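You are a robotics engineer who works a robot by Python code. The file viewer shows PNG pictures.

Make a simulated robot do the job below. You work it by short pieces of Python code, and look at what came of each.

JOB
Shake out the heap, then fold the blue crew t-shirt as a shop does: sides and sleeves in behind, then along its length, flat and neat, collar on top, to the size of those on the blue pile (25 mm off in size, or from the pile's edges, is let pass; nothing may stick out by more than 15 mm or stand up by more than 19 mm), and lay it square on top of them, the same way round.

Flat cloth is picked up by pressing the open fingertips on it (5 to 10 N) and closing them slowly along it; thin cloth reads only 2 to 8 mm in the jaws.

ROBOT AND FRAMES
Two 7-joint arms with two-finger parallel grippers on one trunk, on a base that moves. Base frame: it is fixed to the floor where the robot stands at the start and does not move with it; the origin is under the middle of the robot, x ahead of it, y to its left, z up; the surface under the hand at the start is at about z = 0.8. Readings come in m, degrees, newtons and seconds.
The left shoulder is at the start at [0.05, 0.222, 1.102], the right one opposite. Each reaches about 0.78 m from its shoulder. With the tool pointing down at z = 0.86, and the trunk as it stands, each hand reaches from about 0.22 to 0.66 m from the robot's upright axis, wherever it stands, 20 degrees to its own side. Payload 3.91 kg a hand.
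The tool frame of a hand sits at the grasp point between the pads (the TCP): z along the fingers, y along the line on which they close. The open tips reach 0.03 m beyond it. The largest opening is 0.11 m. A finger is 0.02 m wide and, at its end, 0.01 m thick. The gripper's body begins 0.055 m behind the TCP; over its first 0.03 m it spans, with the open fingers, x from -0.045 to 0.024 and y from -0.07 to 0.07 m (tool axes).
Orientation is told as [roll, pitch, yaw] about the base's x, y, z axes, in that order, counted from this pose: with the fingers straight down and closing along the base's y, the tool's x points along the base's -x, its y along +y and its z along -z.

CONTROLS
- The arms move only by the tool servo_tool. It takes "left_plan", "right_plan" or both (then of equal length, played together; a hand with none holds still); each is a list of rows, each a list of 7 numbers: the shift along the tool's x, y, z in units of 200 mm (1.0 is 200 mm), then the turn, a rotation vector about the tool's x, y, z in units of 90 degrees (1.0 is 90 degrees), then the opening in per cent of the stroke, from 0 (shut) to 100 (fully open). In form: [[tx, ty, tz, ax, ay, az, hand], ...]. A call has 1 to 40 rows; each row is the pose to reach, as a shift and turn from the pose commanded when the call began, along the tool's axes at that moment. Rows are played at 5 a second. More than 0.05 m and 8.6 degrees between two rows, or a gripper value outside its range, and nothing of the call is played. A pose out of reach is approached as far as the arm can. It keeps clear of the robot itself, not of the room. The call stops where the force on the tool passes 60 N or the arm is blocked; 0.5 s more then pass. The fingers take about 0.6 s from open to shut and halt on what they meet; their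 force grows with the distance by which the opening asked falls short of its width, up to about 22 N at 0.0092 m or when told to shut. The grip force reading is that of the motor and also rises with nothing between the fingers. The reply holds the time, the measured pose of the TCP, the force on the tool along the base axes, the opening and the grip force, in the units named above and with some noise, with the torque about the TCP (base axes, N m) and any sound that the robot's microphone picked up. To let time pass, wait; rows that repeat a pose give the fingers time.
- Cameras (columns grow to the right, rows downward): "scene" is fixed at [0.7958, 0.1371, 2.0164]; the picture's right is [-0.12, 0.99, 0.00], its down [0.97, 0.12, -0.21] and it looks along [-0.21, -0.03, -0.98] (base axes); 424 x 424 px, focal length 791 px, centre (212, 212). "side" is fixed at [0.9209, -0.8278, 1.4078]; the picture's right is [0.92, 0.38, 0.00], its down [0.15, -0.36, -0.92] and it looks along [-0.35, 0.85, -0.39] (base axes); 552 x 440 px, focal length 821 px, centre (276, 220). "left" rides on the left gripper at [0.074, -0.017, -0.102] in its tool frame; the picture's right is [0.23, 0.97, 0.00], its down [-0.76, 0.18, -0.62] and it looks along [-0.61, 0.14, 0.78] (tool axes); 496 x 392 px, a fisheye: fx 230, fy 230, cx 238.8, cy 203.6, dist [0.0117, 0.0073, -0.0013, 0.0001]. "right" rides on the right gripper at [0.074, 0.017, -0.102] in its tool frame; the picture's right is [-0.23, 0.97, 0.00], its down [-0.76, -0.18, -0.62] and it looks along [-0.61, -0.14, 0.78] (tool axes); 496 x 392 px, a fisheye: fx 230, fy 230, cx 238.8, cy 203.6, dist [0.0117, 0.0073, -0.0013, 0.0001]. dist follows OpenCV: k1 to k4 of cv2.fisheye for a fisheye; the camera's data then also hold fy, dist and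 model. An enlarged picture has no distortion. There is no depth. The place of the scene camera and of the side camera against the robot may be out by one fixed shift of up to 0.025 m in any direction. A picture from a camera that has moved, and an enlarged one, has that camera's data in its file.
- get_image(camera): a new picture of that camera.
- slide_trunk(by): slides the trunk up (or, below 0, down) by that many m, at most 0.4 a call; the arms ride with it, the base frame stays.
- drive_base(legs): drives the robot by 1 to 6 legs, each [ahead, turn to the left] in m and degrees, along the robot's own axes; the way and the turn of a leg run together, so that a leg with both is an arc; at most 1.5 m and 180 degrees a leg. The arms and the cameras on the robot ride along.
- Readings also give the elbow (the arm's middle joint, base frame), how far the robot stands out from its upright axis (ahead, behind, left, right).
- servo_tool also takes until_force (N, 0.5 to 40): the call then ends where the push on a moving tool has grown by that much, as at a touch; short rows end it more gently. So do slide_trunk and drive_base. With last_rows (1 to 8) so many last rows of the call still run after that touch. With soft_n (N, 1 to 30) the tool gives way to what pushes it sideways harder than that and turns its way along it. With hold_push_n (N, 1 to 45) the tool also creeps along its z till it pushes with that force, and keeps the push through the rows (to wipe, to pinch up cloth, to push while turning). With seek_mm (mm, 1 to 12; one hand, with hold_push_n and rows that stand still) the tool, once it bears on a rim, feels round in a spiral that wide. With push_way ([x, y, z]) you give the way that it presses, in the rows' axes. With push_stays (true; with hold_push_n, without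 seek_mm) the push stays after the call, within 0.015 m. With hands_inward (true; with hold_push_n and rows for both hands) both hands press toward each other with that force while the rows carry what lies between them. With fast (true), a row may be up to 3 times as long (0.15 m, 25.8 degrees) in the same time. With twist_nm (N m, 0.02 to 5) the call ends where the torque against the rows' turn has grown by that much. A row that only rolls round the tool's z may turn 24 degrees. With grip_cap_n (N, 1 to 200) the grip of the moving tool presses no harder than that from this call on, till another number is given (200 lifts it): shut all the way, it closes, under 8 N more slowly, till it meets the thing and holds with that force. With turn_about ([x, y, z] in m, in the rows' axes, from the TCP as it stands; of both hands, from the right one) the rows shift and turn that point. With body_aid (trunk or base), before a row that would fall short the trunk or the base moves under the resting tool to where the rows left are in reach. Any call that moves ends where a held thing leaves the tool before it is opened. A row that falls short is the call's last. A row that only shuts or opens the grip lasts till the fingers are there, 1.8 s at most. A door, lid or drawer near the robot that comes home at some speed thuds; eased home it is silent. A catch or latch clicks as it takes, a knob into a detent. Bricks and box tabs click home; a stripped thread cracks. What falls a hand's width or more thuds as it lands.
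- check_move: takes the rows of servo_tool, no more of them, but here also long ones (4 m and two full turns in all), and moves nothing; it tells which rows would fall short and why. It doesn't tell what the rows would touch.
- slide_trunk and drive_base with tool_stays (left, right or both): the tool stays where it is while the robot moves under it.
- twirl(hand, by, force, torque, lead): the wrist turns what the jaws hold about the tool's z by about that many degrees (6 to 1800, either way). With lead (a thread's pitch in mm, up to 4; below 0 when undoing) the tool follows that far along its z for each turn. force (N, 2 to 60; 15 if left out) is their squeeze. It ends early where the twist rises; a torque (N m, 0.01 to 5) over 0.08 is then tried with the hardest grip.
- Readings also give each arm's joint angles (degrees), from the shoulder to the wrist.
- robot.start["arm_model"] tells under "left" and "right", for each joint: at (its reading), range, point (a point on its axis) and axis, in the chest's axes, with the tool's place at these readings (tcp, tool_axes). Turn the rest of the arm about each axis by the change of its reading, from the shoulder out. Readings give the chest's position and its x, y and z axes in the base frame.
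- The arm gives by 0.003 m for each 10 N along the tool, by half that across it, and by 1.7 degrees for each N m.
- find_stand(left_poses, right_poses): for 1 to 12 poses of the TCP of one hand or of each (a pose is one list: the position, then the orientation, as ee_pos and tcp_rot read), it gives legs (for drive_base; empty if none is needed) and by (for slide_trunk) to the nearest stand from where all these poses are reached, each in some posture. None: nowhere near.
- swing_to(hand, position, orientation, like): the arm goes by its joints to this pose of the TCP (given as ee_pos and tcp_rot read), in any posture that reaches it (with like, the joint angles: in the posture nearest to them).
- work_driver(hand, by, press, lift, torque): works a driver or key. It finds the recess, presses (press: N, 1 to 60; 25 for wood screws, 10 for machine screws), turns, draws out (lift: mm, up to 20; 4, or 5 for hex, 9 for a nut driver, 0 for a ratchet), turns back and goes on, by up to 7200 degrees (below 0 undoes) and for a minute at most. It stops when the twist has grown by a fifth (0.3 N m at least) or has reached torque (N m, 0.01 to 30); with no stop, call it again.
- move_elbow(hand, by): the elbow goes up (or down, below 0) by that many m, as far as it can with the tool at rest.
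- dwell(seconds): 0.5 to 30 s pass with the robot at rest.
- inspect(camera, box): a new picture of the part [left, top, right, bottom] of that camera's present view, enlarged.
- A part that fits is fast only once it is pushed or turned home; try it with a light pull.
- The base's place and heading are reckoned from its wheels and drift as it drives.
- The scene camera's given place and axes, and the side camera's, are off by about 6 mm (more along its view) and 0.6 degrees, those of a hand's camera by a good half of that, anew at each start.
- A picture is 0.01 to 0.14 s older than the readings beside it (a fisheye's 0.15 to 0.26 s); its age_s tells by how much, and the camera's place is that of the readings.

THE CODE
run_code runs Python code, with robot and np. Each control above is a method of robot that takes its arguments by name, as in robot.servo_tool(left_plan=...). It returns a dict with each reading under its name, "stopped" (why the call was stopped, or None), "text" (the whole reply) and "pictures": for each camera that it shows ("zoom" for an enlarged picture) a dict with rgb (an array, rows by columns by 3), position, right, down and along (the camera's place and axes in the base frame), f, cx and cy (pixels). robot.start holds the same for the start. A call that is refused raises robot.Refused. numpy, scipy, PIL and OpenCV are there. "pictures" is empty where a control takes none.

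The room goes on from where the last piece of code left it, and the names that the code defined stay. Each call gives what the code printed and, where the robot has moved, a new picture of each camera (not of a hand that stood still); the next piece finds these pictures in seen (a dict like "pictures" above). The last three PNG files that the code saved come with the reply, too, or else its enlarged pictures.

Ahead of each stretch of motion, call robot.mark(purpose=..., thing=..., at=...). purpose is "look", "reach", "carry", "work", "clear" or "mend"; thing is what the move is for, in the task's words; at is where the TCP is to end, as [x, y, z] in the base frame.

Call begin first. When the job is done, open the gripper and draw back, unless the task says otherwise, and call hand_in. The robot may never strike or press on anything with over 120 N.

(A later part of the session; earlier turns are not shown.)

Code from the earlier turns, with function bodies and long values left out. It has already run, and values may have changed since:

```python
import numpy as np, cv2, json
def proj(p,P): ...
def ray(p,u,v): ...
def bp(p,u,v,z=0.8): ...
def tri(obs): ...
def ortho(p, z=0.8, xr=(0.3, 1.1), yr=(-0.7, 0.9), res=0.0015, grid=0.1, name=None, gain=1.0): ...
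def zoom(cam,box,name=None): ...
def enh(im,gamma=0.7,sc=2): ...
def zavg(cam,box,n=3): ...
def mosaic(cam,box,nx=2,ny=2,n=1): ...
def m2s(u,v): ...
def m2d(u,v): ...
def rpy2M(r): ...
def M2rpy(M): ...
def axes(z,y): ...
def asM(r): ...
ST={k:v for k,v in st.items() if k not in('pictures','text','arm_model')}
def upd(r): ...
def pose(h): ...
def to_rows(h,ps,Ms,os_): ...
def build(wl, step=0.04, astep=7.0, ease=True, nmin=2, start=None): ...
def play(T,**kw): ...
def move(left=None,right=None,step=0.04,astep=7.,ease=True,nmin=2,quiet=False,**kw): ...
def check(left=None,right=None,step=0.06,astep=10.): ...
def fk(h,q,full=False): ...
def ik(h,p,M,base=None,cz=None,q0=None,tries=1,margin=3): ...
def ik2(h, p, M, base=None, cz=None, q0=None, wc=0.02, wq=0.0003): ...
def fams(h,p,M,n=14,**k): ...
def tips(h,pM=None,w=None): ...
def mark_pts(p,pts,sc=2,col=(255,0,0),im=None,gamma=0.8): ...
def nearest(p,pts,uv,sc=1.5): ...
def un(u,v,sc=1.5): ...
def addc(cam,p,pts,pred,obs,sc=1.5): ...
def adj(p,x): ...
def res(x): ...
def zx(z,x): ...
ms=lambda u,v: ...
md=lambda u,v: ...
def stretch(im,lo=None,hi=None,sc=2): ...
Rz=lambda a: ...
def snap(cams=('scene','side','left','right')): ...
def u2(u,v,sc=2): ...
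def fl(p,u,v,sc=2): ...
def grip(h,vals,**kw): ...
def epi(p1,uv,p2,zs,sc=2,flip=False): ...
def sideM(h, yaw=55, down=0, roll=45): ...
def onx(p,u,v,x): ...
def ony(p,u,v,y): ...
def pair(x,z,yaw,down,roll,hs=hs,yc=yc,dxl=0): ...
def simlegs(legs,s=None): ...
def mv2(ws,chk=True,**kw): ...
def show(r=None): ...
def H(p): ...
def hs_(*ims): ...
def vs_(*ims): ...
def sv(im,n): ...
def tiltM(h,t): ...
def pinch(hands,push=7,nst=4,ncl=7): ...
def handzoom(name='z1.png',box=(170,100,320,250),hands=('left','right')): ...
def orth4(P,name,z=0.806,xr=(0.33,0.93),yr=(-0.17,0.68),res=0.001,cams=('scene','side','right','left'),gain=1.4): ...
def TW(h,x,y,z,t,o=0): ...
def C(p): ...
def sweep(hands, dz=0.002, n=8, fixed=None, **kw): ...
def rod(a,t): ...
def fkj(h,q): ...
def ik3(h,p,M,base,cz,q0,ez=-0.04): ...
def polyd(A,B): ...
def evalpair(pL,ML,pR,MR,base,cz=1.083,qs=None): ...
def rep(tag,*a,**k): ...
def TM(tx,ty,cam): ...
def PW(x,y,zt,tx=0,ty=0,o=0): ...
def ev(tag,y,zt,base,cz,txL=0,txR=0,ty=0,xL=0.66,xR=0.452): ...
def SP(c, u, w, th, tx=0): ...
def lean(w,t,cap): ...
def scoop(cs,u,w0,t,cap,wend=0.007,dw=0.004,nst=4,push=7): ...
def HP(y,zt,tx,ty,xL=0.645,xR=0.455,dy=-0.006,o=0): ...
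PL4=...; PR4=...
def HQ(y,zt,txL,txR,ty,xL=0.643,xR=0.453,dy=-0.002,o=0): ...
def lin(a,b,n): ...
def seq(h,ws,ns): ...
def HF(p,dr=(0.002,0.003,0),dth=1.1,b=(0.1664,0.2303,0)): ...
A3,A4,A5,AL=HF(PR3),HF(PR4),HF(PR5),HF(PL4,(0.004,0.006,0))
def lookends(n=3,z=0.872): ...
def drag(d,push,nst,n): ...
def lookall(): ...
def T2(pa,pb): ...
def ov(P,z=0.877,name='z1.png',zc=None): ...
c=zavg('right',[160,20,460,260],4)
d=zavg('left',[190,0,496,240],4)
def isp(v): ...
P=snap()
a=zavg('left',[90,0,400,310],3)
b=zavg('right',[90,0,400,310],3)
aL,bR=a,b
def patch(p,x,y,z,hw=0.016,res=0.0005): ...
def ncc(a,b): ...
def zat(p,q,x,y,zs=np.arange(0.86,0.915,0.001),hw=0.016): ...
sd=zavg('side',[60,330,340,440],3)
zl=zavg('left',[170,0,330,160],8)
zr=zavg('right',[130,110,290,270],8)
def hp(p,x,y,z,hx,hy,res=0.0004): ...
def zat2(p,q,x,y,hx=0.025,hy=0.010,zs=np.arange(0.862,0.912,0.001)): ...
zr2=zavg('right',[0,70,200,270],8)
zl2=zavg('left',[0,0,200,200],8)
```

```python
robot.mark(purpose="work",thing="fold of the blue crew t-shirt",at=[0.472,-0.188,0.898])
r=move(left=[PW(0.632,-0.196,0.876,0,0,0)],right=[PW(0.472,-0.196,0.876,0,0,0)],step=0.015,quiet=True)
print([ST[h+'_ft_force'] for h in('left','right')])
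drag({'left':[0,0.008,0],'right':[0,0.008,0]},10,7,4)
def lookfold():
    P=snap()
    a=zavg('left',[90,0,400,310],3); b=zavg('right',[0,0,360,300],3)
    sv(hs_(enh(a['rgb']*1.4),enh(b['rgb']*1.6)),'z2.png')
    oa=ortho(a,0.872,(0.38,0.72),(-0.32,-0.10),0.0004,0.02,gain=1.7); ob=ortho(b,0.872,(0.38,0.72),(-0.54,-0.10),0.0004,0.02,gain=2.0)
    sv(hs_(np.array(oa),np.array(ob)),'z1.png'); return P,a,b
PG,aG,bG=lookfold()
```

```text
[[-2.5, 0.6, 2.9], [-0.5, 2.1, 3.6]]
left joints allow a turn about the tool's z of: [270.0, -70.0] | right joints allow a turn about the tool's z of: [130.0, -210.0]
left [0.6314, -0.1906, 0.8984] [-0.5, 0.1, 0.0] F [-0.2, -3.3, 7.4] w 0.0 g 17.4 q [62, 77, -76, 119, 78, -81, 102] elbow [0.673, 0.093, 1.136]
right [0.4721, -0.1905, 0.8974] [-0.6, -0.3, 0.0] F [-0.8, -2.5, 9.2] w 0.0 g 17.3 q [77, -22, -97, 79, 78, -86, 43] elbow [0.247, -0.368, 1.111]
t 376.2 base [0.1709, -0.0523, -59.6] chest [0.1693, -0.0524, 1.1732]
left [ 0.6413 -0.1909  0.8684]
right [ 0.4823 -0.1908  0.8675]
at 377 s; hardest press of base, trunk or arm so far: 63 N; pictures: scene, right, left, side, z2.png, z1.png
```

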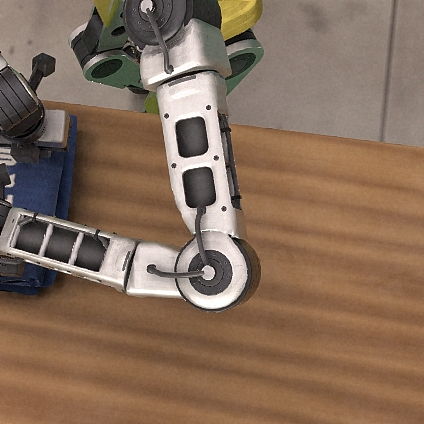

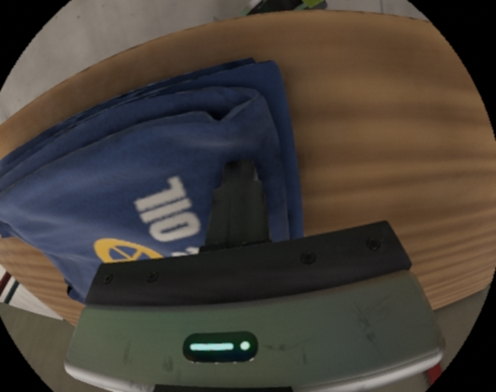

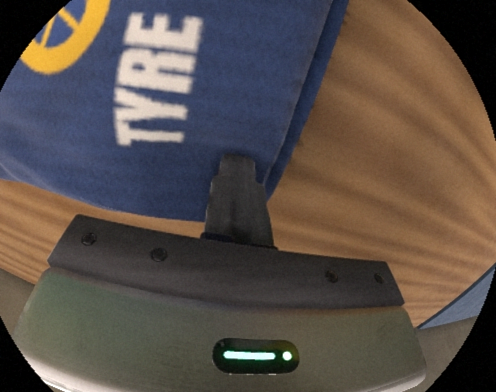

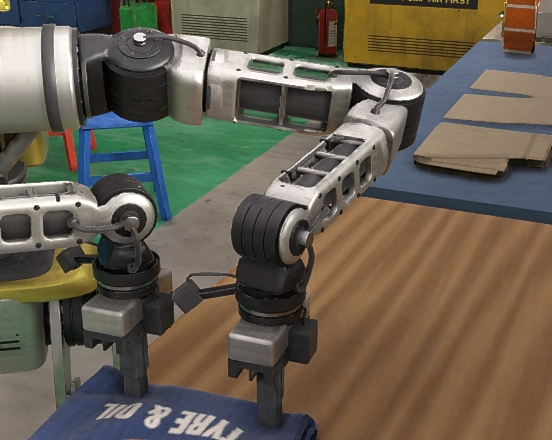

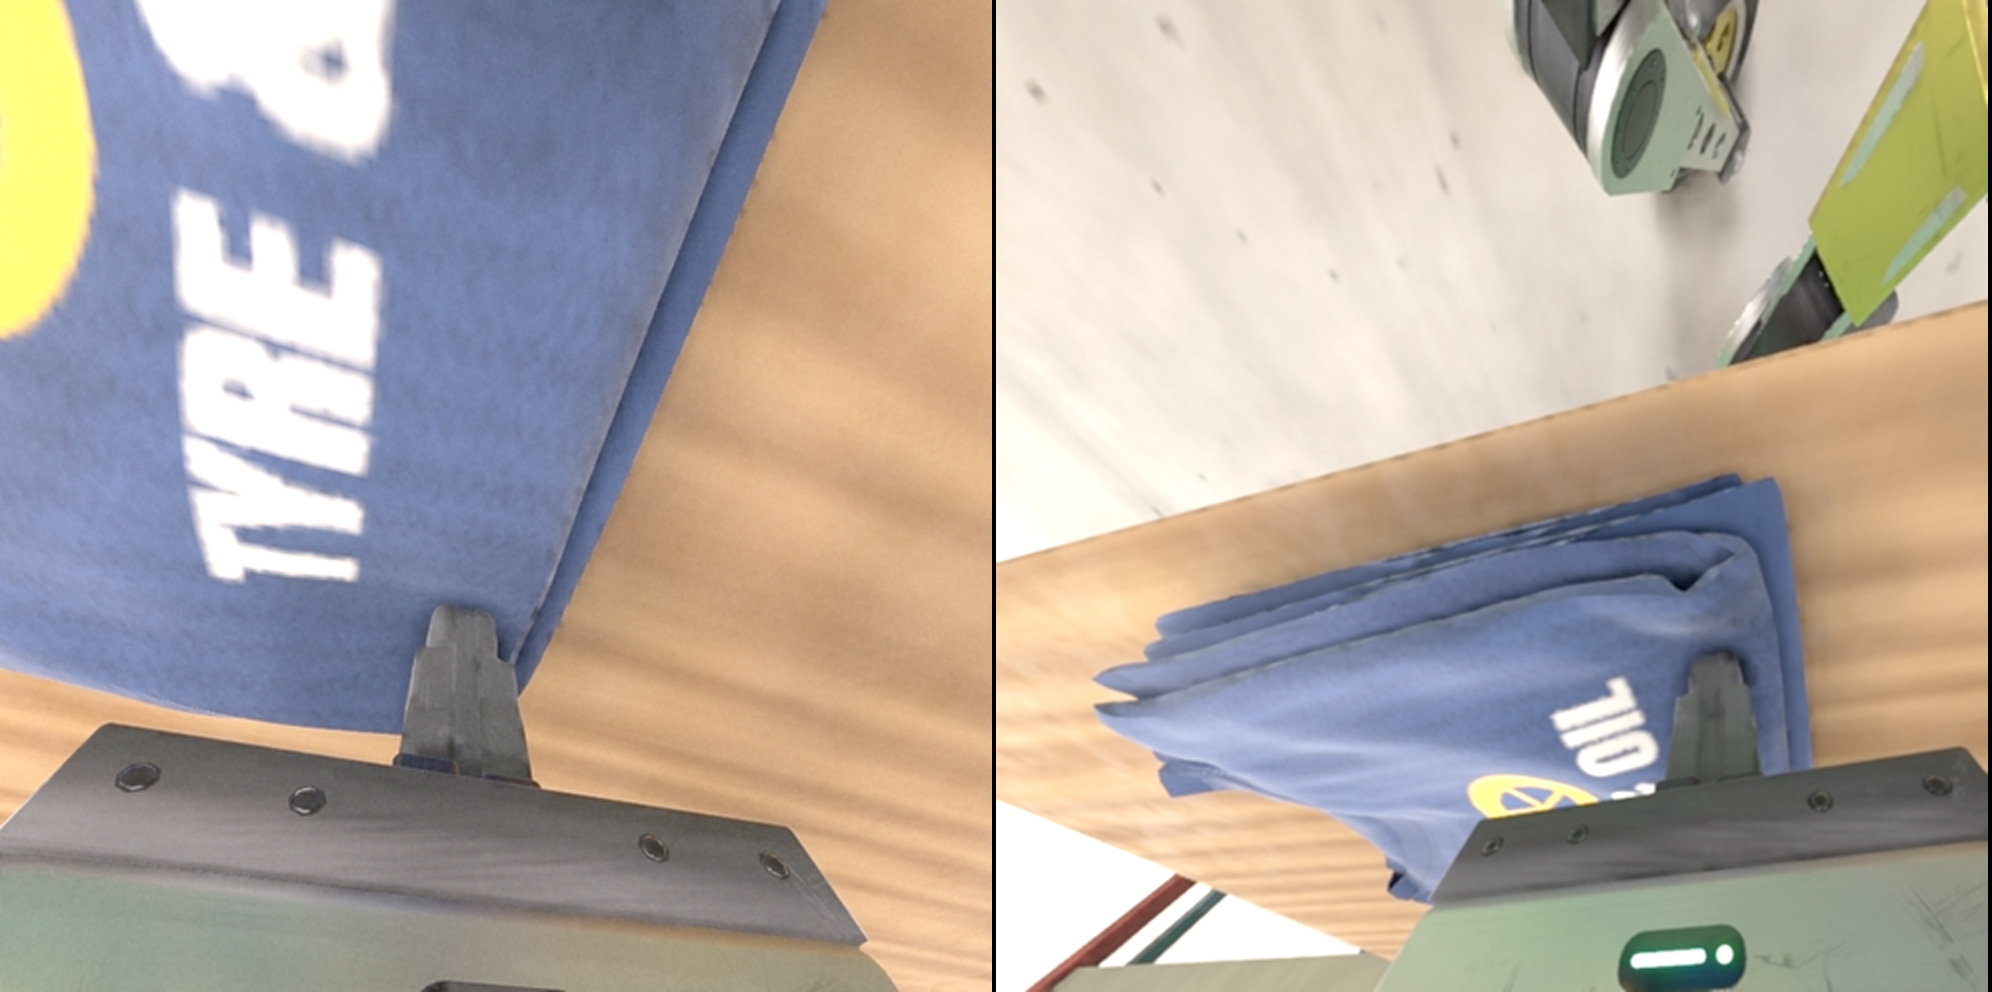

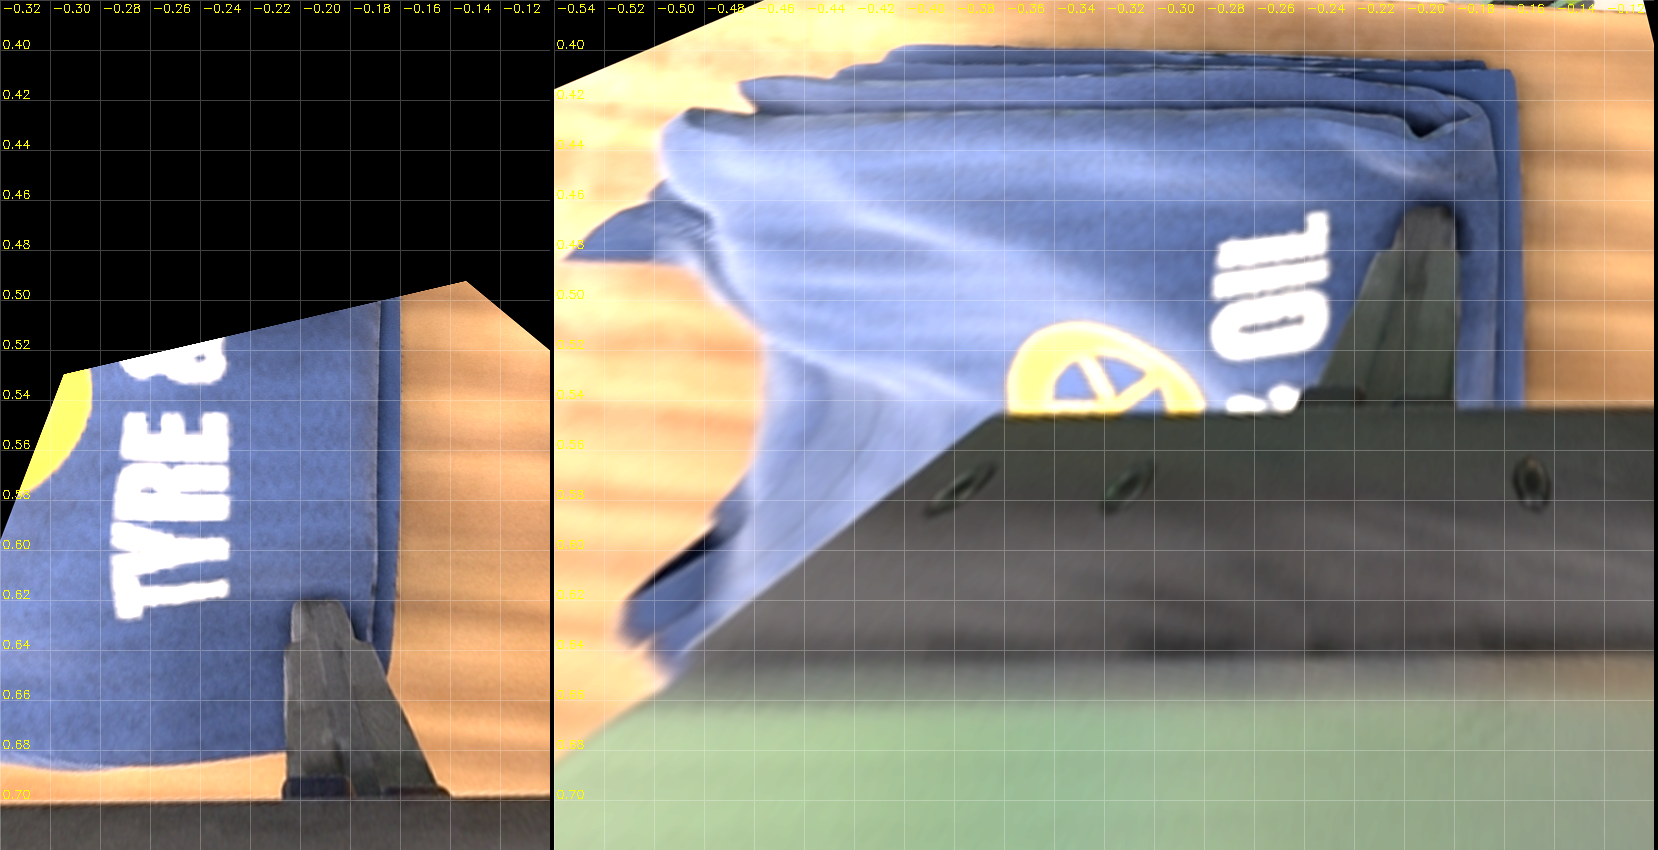

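```python
robot.mark(purpose="work",thing="fold of the blue crew t-shirt",at=[0.470,-0.174,0.898])
drag({'left':[0.001,0.0175,0],'right':[-0.002,0.0175,0]},11,1,8)
PH,aH,bH=lookfold()
```

```text
left joints allow a turn about the tool's z of: [270.0, -70.0] | right joints allow a turn about the tool's z of: [100.0, -210.0]
left [0.6325, -0.1733, 0.896] [-0.7, 0.1, 0.1] F [-3.6, -4.5, 9.4] w 0.0 g 17.0 q [60, 80, -76, 121, 78, -79, 101] elbow [0.669, 0.11, 1.143]
right [0.4702, -0.173, 0.8965] [-0.8, -0.4, -0.1] F [0.9, -3.1, 10.4] w 0.0 g 17.3 q [76, -24, -97, 80, 77, -87, 45] elbow [0.253, -0.359, 1.109]
t 378.8 base [0.1709, -0.0523, -59.6] chest [0.1691, -0.0523, 1.1732]
left [ 0.6424 -0.1736  0.866 ]
right [ 0.4804 -0.1734  0.8666]
at 380 s; hardest press of base, trunk or arm so far: 63 N; pictures: scene, right, left, side, z2.png, z1.png
```

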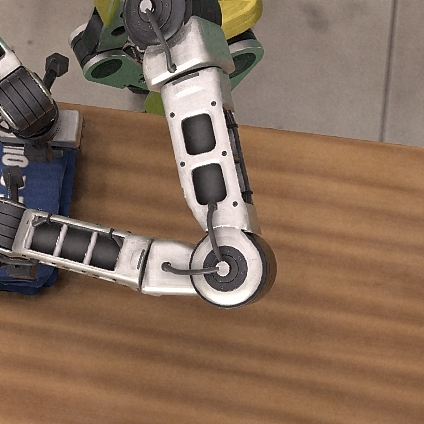

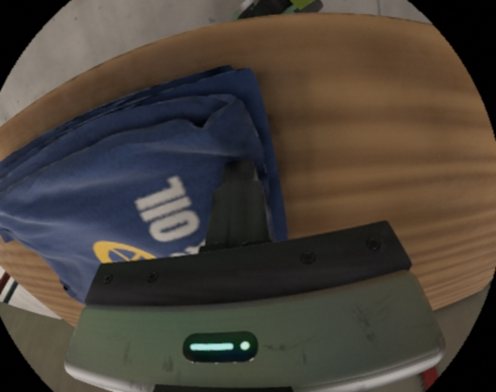

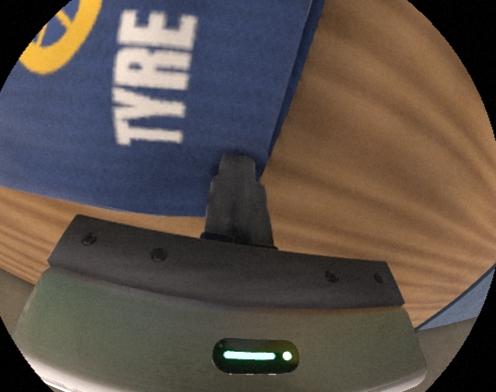

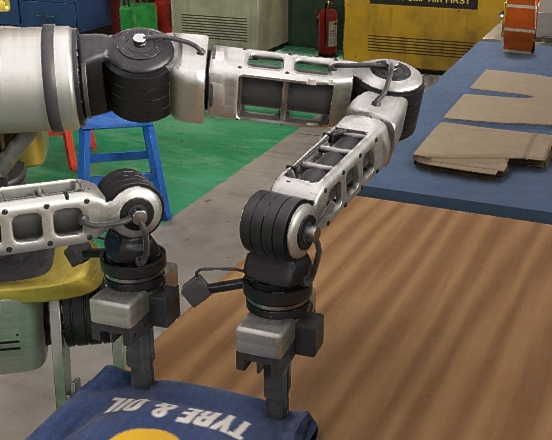

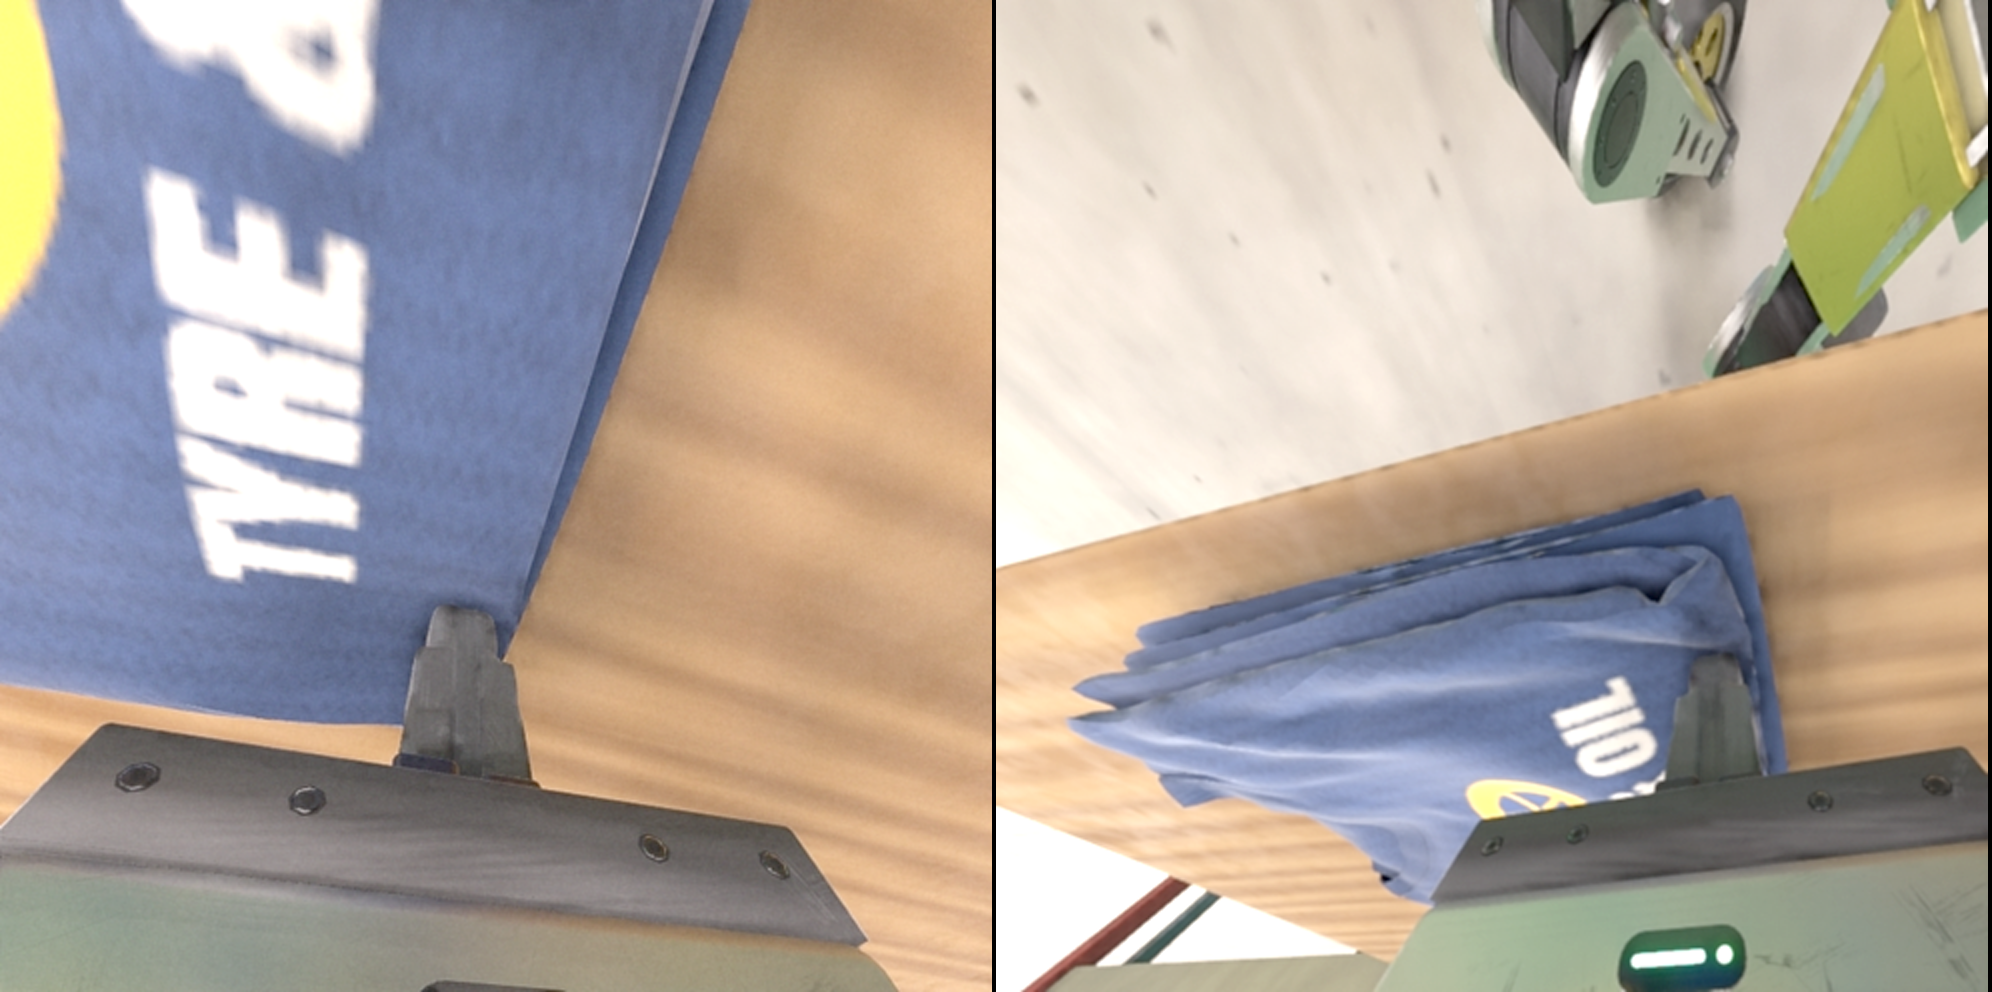

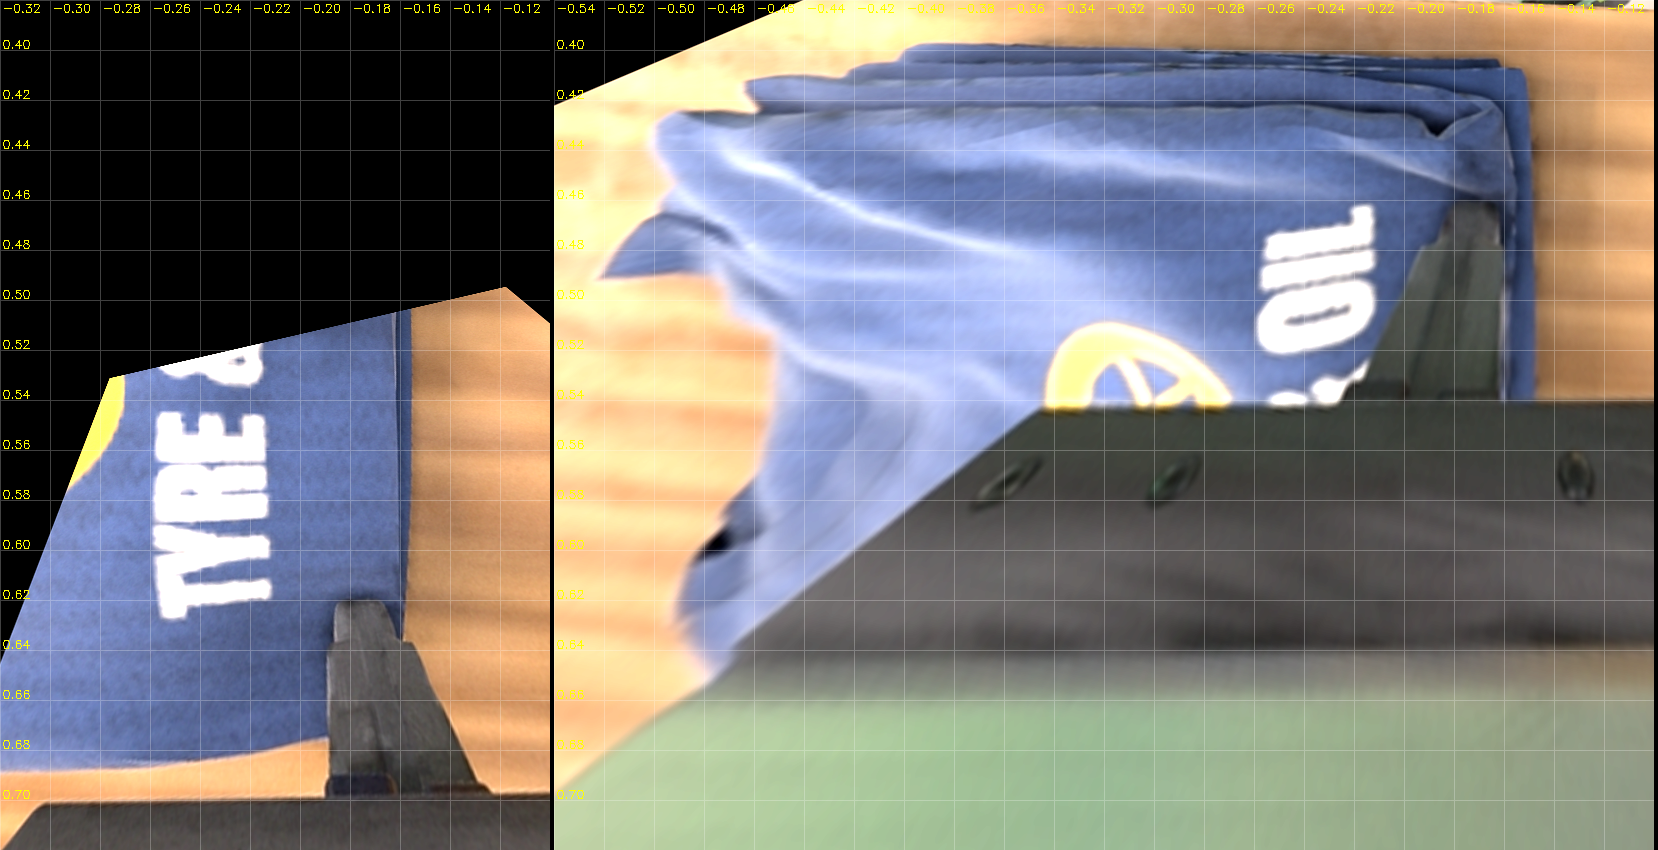

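```python
zs=C(zavg('scene',[0,90,200,300],4)); sd=zavg('side',[60,330,340,440],3)
sv(hs_(np.array(ortho(zs,0.866,(0.40,0.74),(-0.24,-0.09),0.0003,0.02,gain=1.7)),enh(sd['rgb']*1.3,0.8,2)),'z1.png')
```

```text
at 380 s; hardest press of base, trunk or arm so far: 63 N; pictures: z1.png
```

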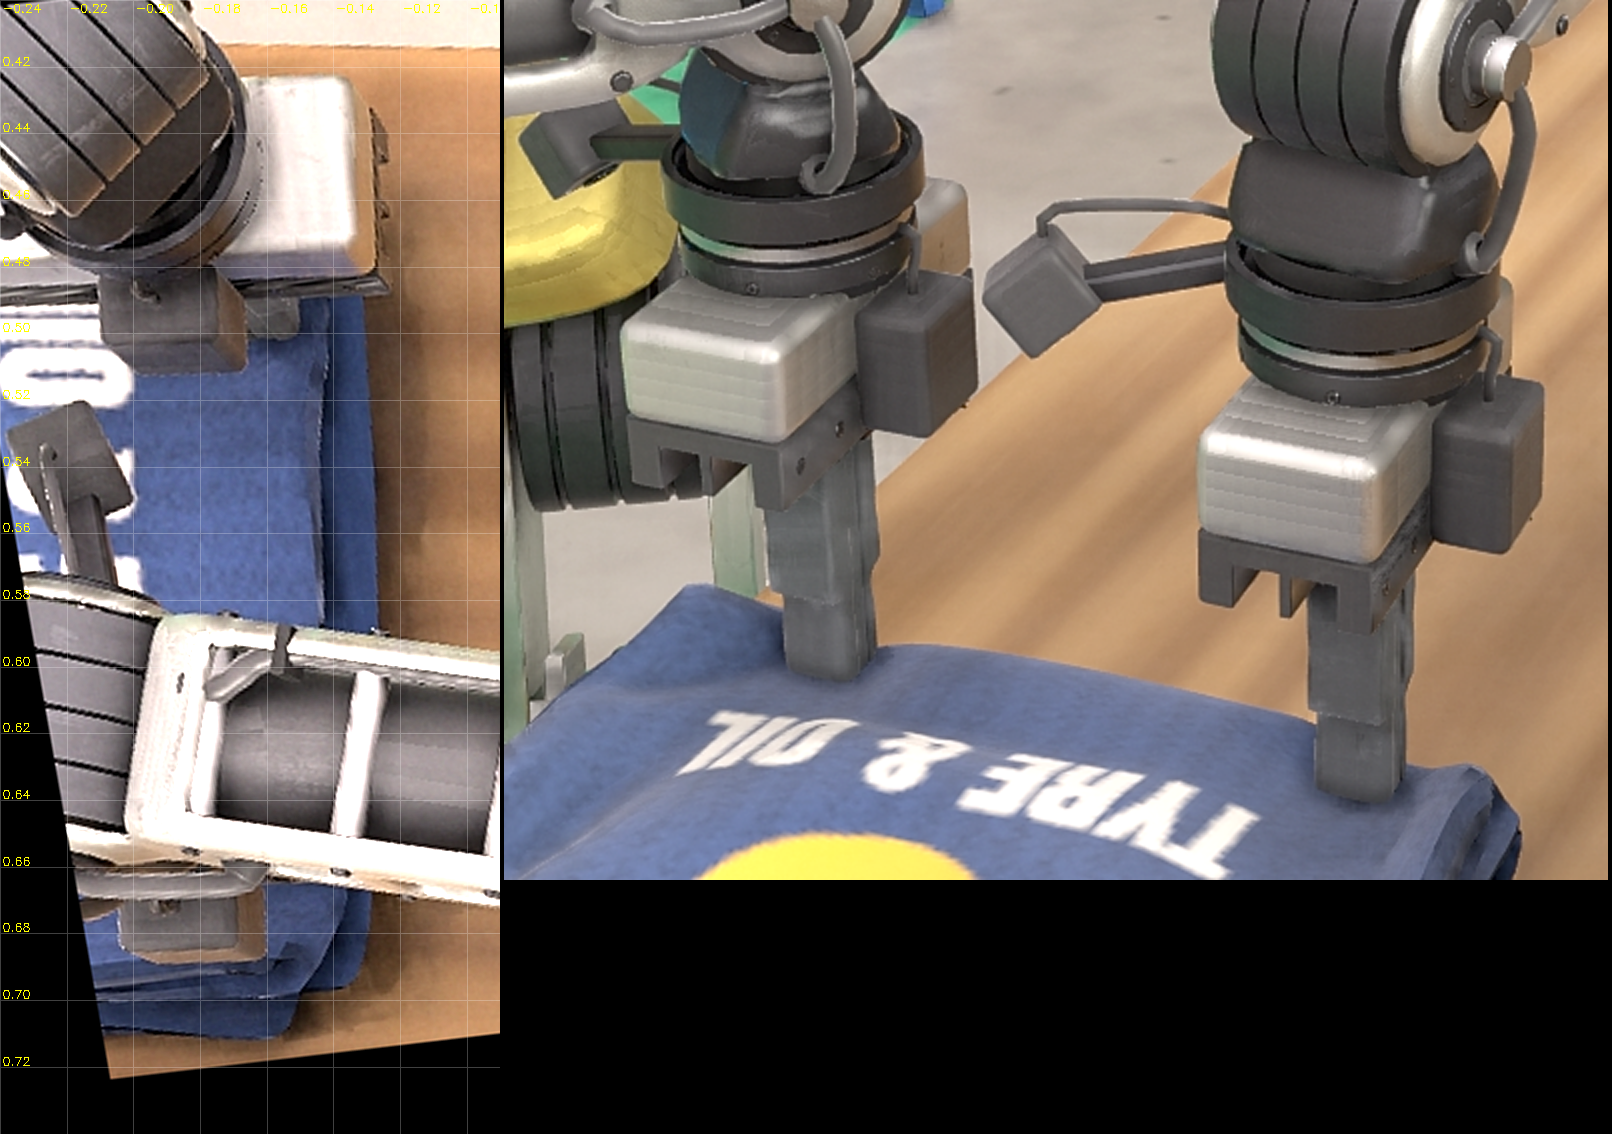

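```python
robot.mark(purpose="reach",thing="fold of the blue crew t-shirt",at=[0.464,-0.172,0.937])
w0=0.056
tl=SP([0.640,-0.200,0.908],1,w0,3); tr=SP([0.464,-0.200,0.908],1,w0,3)
pl,Ml=pose('left'); pr,Mr=pose('right')
r=move(left=[(pl+[0,0,0.03],Ml,0),tl],right=[(pr+[0,0,0.03],Mr,0),tr],step=0.015)
PI_,aI,bI=lookfold()
zs=C(zavg('scene',[0,90,200,300],4)); sd=zavg('side',[60,330,340,440],3)
sv(hs_(np.array(ortho(zs,0.866,(0.40,0.74),(-0.24,-0.09),0.0003,0.02,gain=1.7)),enh(sd['rgb']*1.3,0.8,2)),'z3.png')
```

```text
right hand out of reach, approached as far as the arm can: row 4 (row 4: joint 2 at its end (1 is at the shoulder); short by 0.005 m and 1.0 degrees) | left joints allow a turn about the tool's z of: [270.0, -70.0] | right joints allow a turn about the tool's z of: [120.0, -210.0]
left [0.6373, -0.169, 0.9299] [-2.0, 0.0, 0.1] F [-0.7, -0.2, 0.2] w 0.0401 g 0.1 q [63, 83, -73, 124, 82, -82, 100] elbow [0.666, 0.123, 1.154]
right [0.4682, -0.172, 0.9251] [-0.7, 0.1, -0.3] F [-0.8, 1.1, -1.1] w 0.0401 g 0.0 q [76, -23, -92, 82, 76, -93, 46] elbow [0.252, -0.361, 1.109]
t 381.0 base [0.1709, -0.0523, -59.6] chest [0.1702, -0.0521, 1.1729]
at 381 s; hardest press of base, trunk or arm so far: 63 N; pictures: scene, right, left, side, z2.png, z1.png, z3.png
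```

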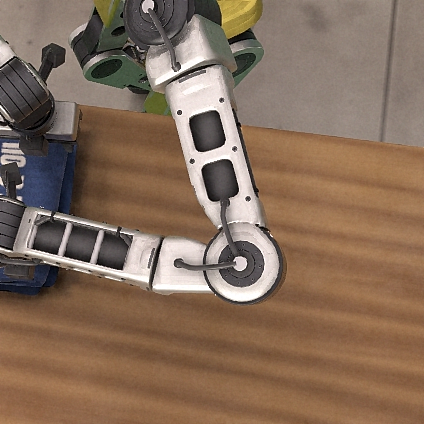

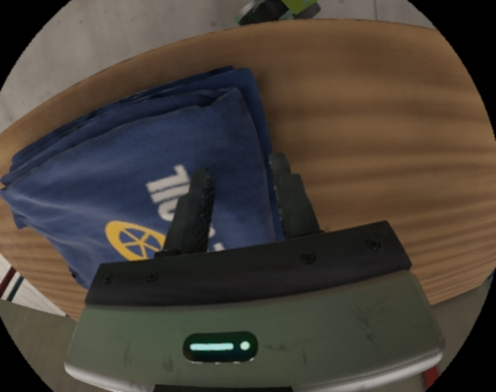

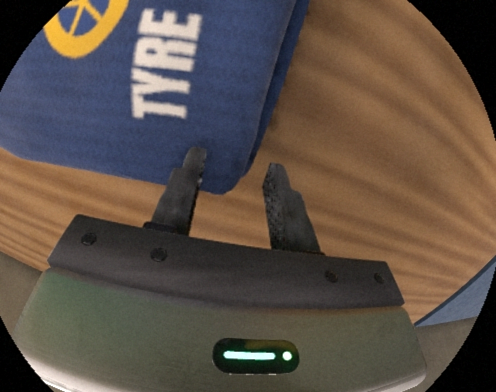

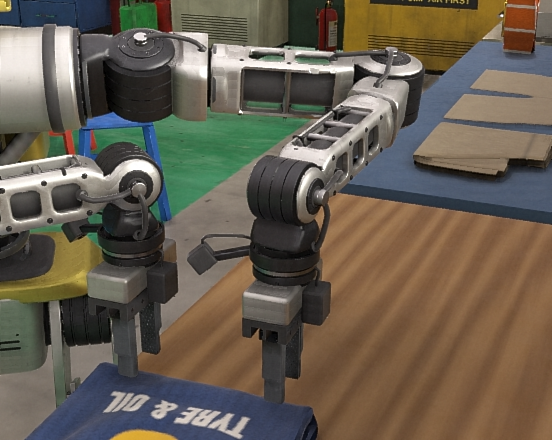

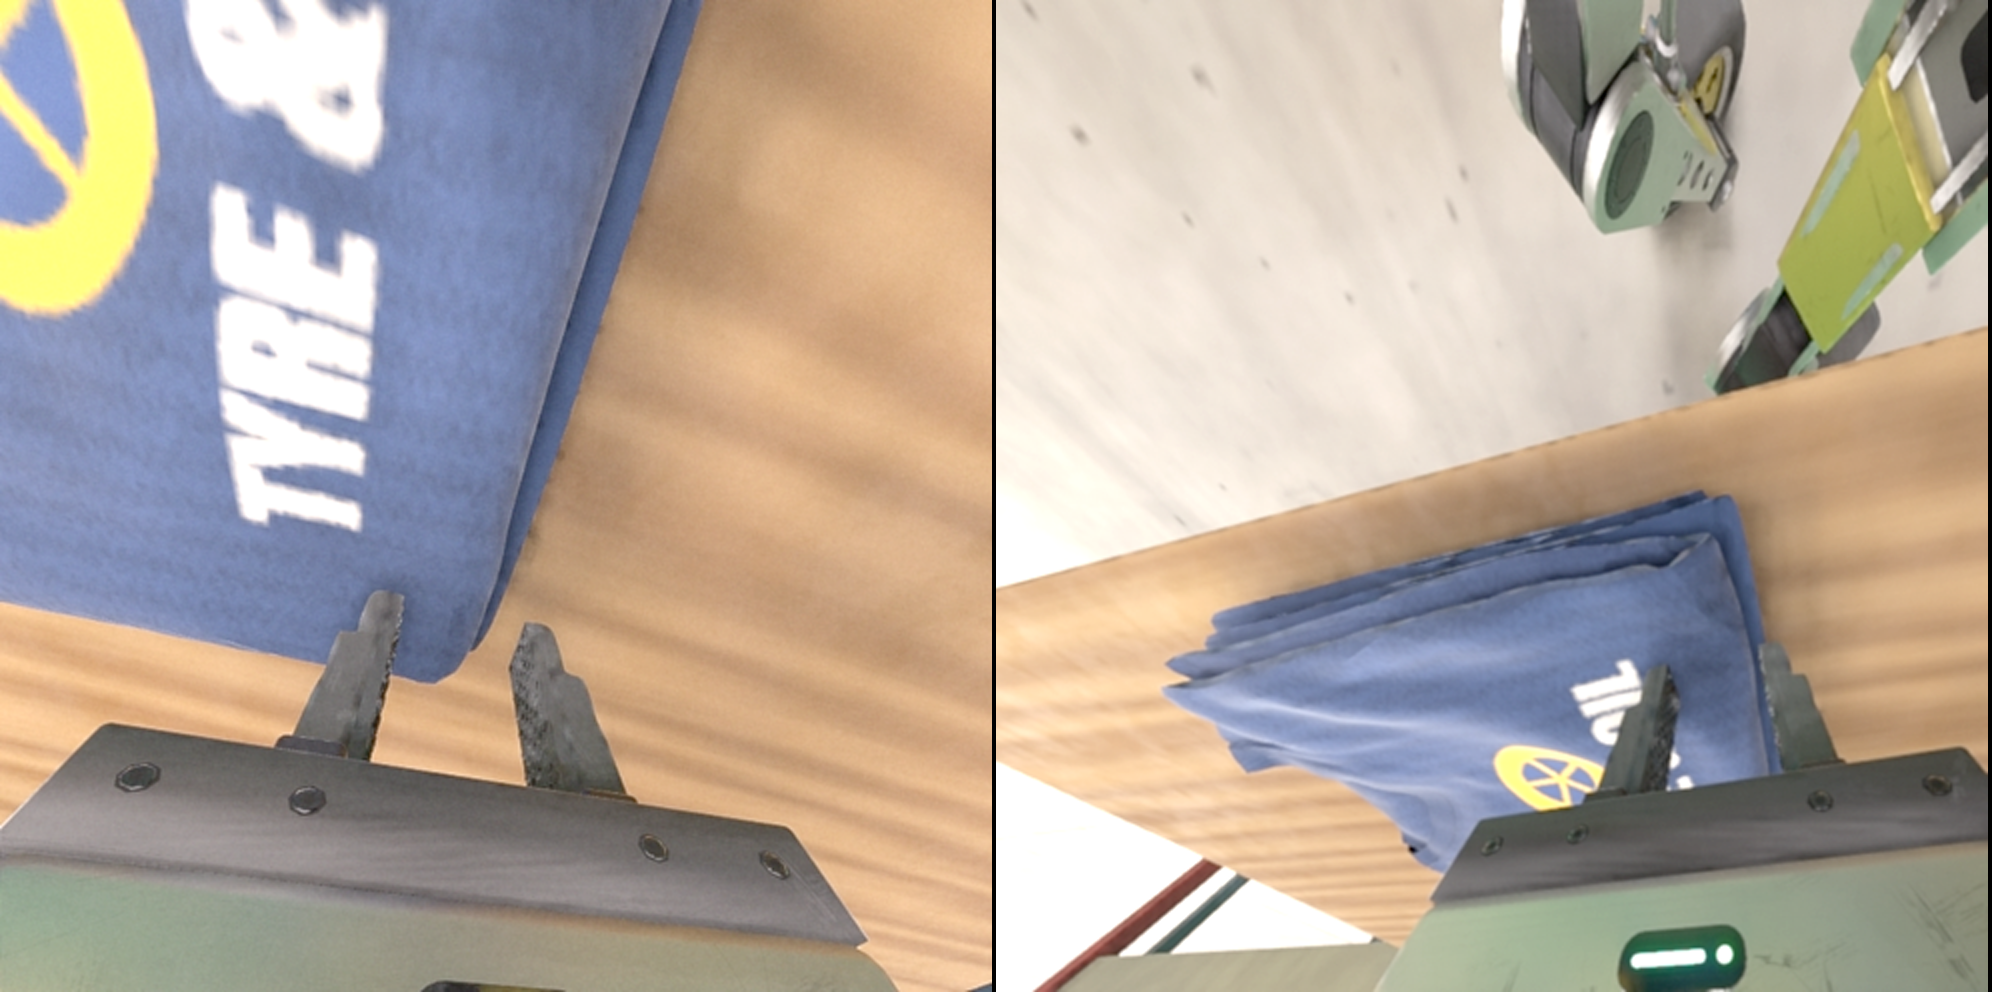

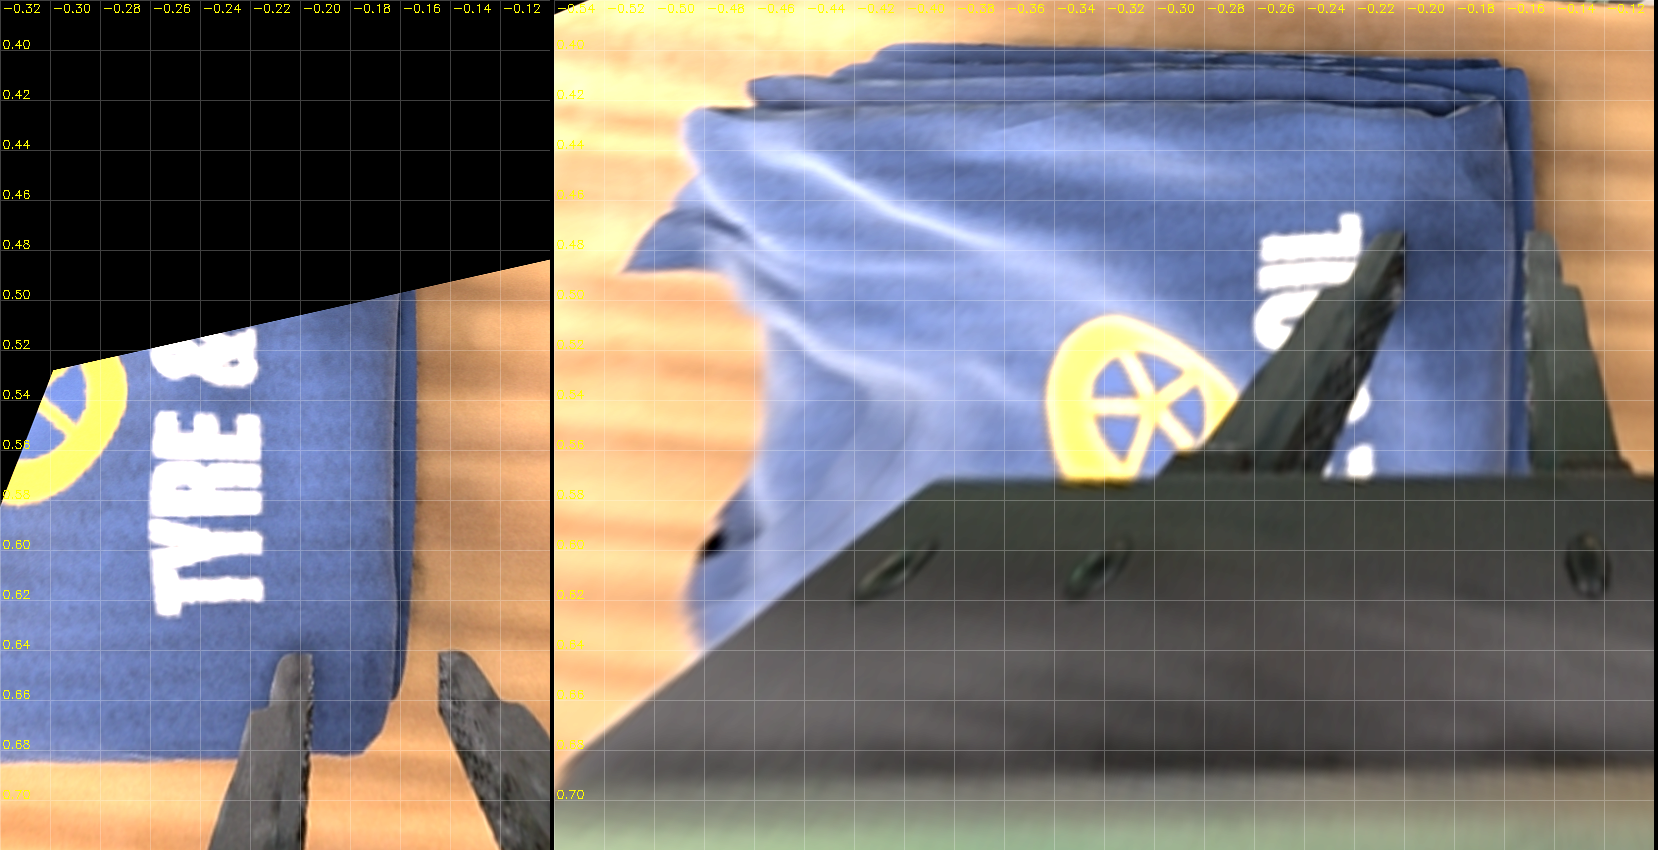

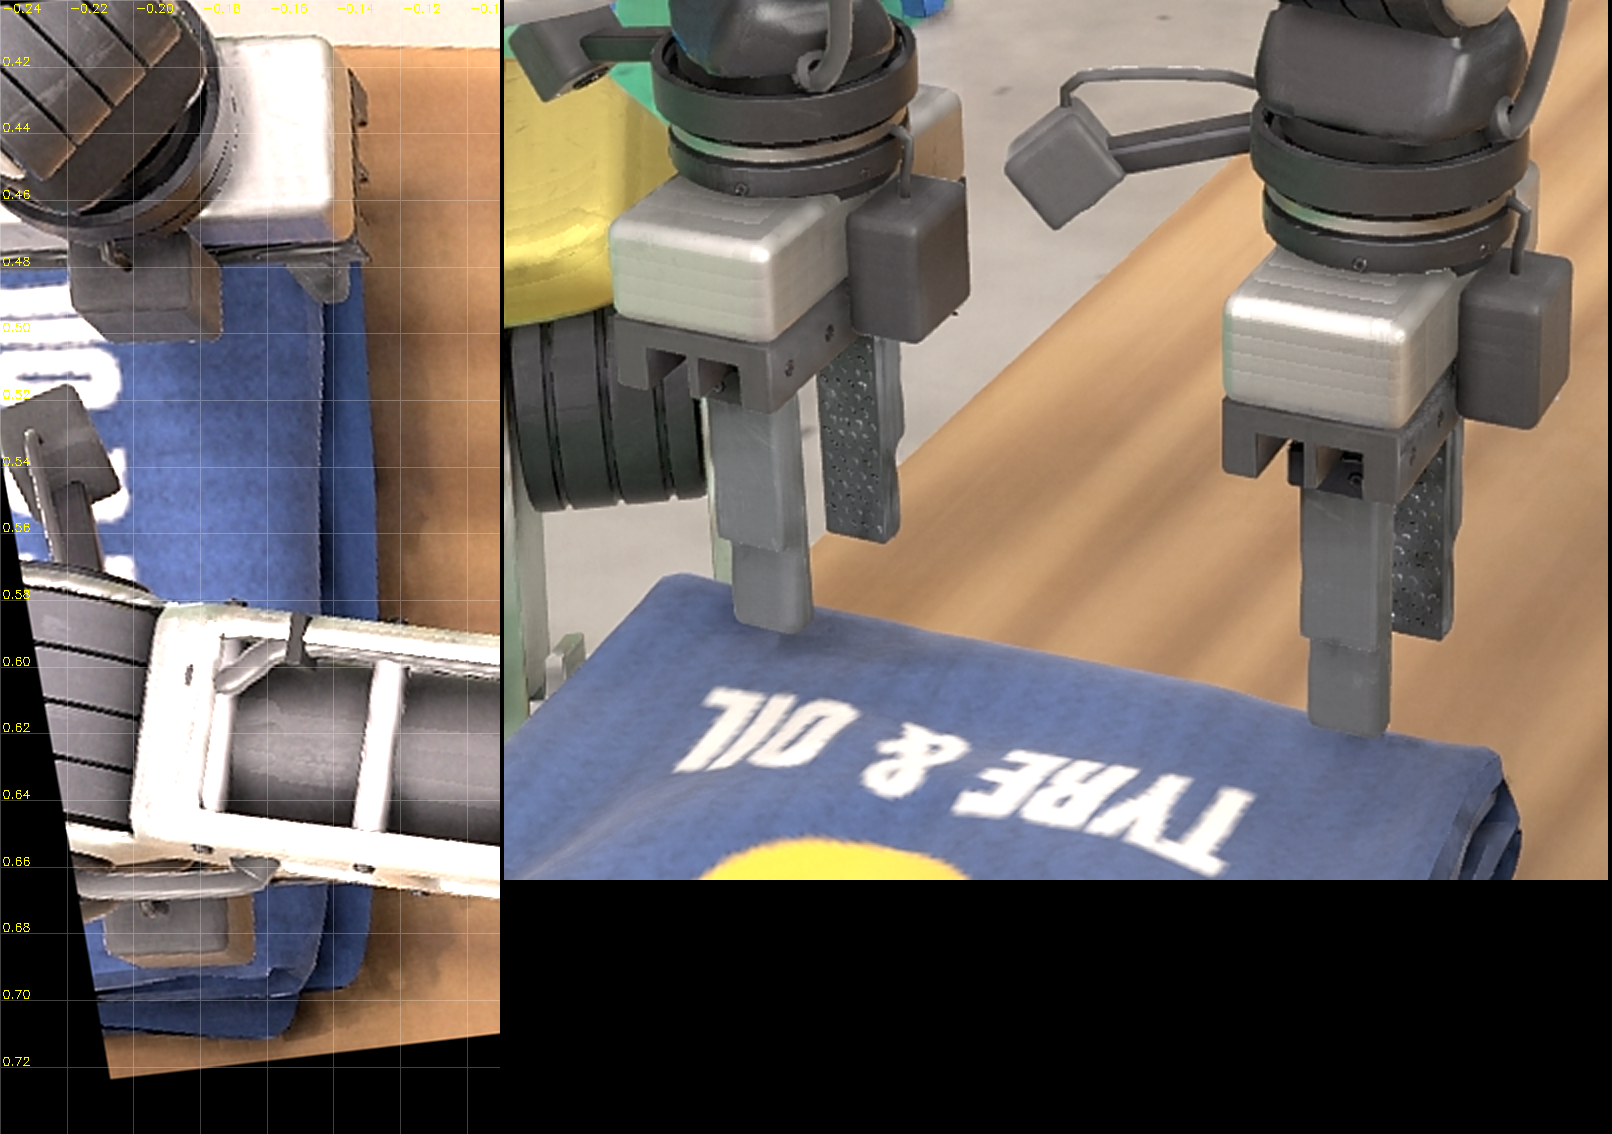

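```python
xr,yr=(0.38,0.72),(-0.56,-0.10)
sv(vs_(hs_(np.array(ortho(PR4,0.861,xr,yr,0.0005,0.02,gain=1.6)),np.array(ortho(PL4,0.861,xr,yr,0.0005,0.02,gain=1.4))),
       hs_(np.array(ortho(A4,0.861,xr,yr,0.0005,0.02,gain=1.6)),np.array(ortho(AL,0.861,xr,yr,0.0005,0.02,gain=1.4)))),'z1.png')
print(robot.start['arm_model']['right'])
```

```text
{'at': [120.64, 34.22, -94.18, 103.11, -62.33, 96.92, -110.23], 'range': [[-66.0, 170.0], [-23.0, 147.0], [-147.0, 147.0], [2.0, 144.0], [-164.0, 164.0], [-115.0, 115.0], [-172.0, 172.0]], 'point': [[0.05, -0.1578, 0.0], [0.05, -0.2222, 0.0], [0.1135, -0.2724, 0.0376], [0.2721, -0.3731, 0.1299], [0.3201, -0.2945, 0.1503], [0.3876, -0.1123, 0.1742], [0.3877, -0.1122, 0.1192]], 'axis': [[0.0, -1.0, 0.0], [0.5097, 0.0, -0.8604], [0.7114, -0.5624, 0.4214], [-0.4731, 0.0602, 0.879], [0.3449, 0.9307, 0.1218], [-0.9377, 0.3475, -0.0002], [0.0006, 0.0012, -1.0]], 'slides': [False, False, False, False, False, False, False], 'tcp': [0.3878, -0.112, -0.0158], 'tool_axes': [[-1.0, 0.0018, -0.0006], [0.0018, 1.0, 0.0012], [0.0006, 0.0012, -1.0]]}
at 381 s; hardest press of base, trunk or arm so far: 63 N; pictures: z1.png
```

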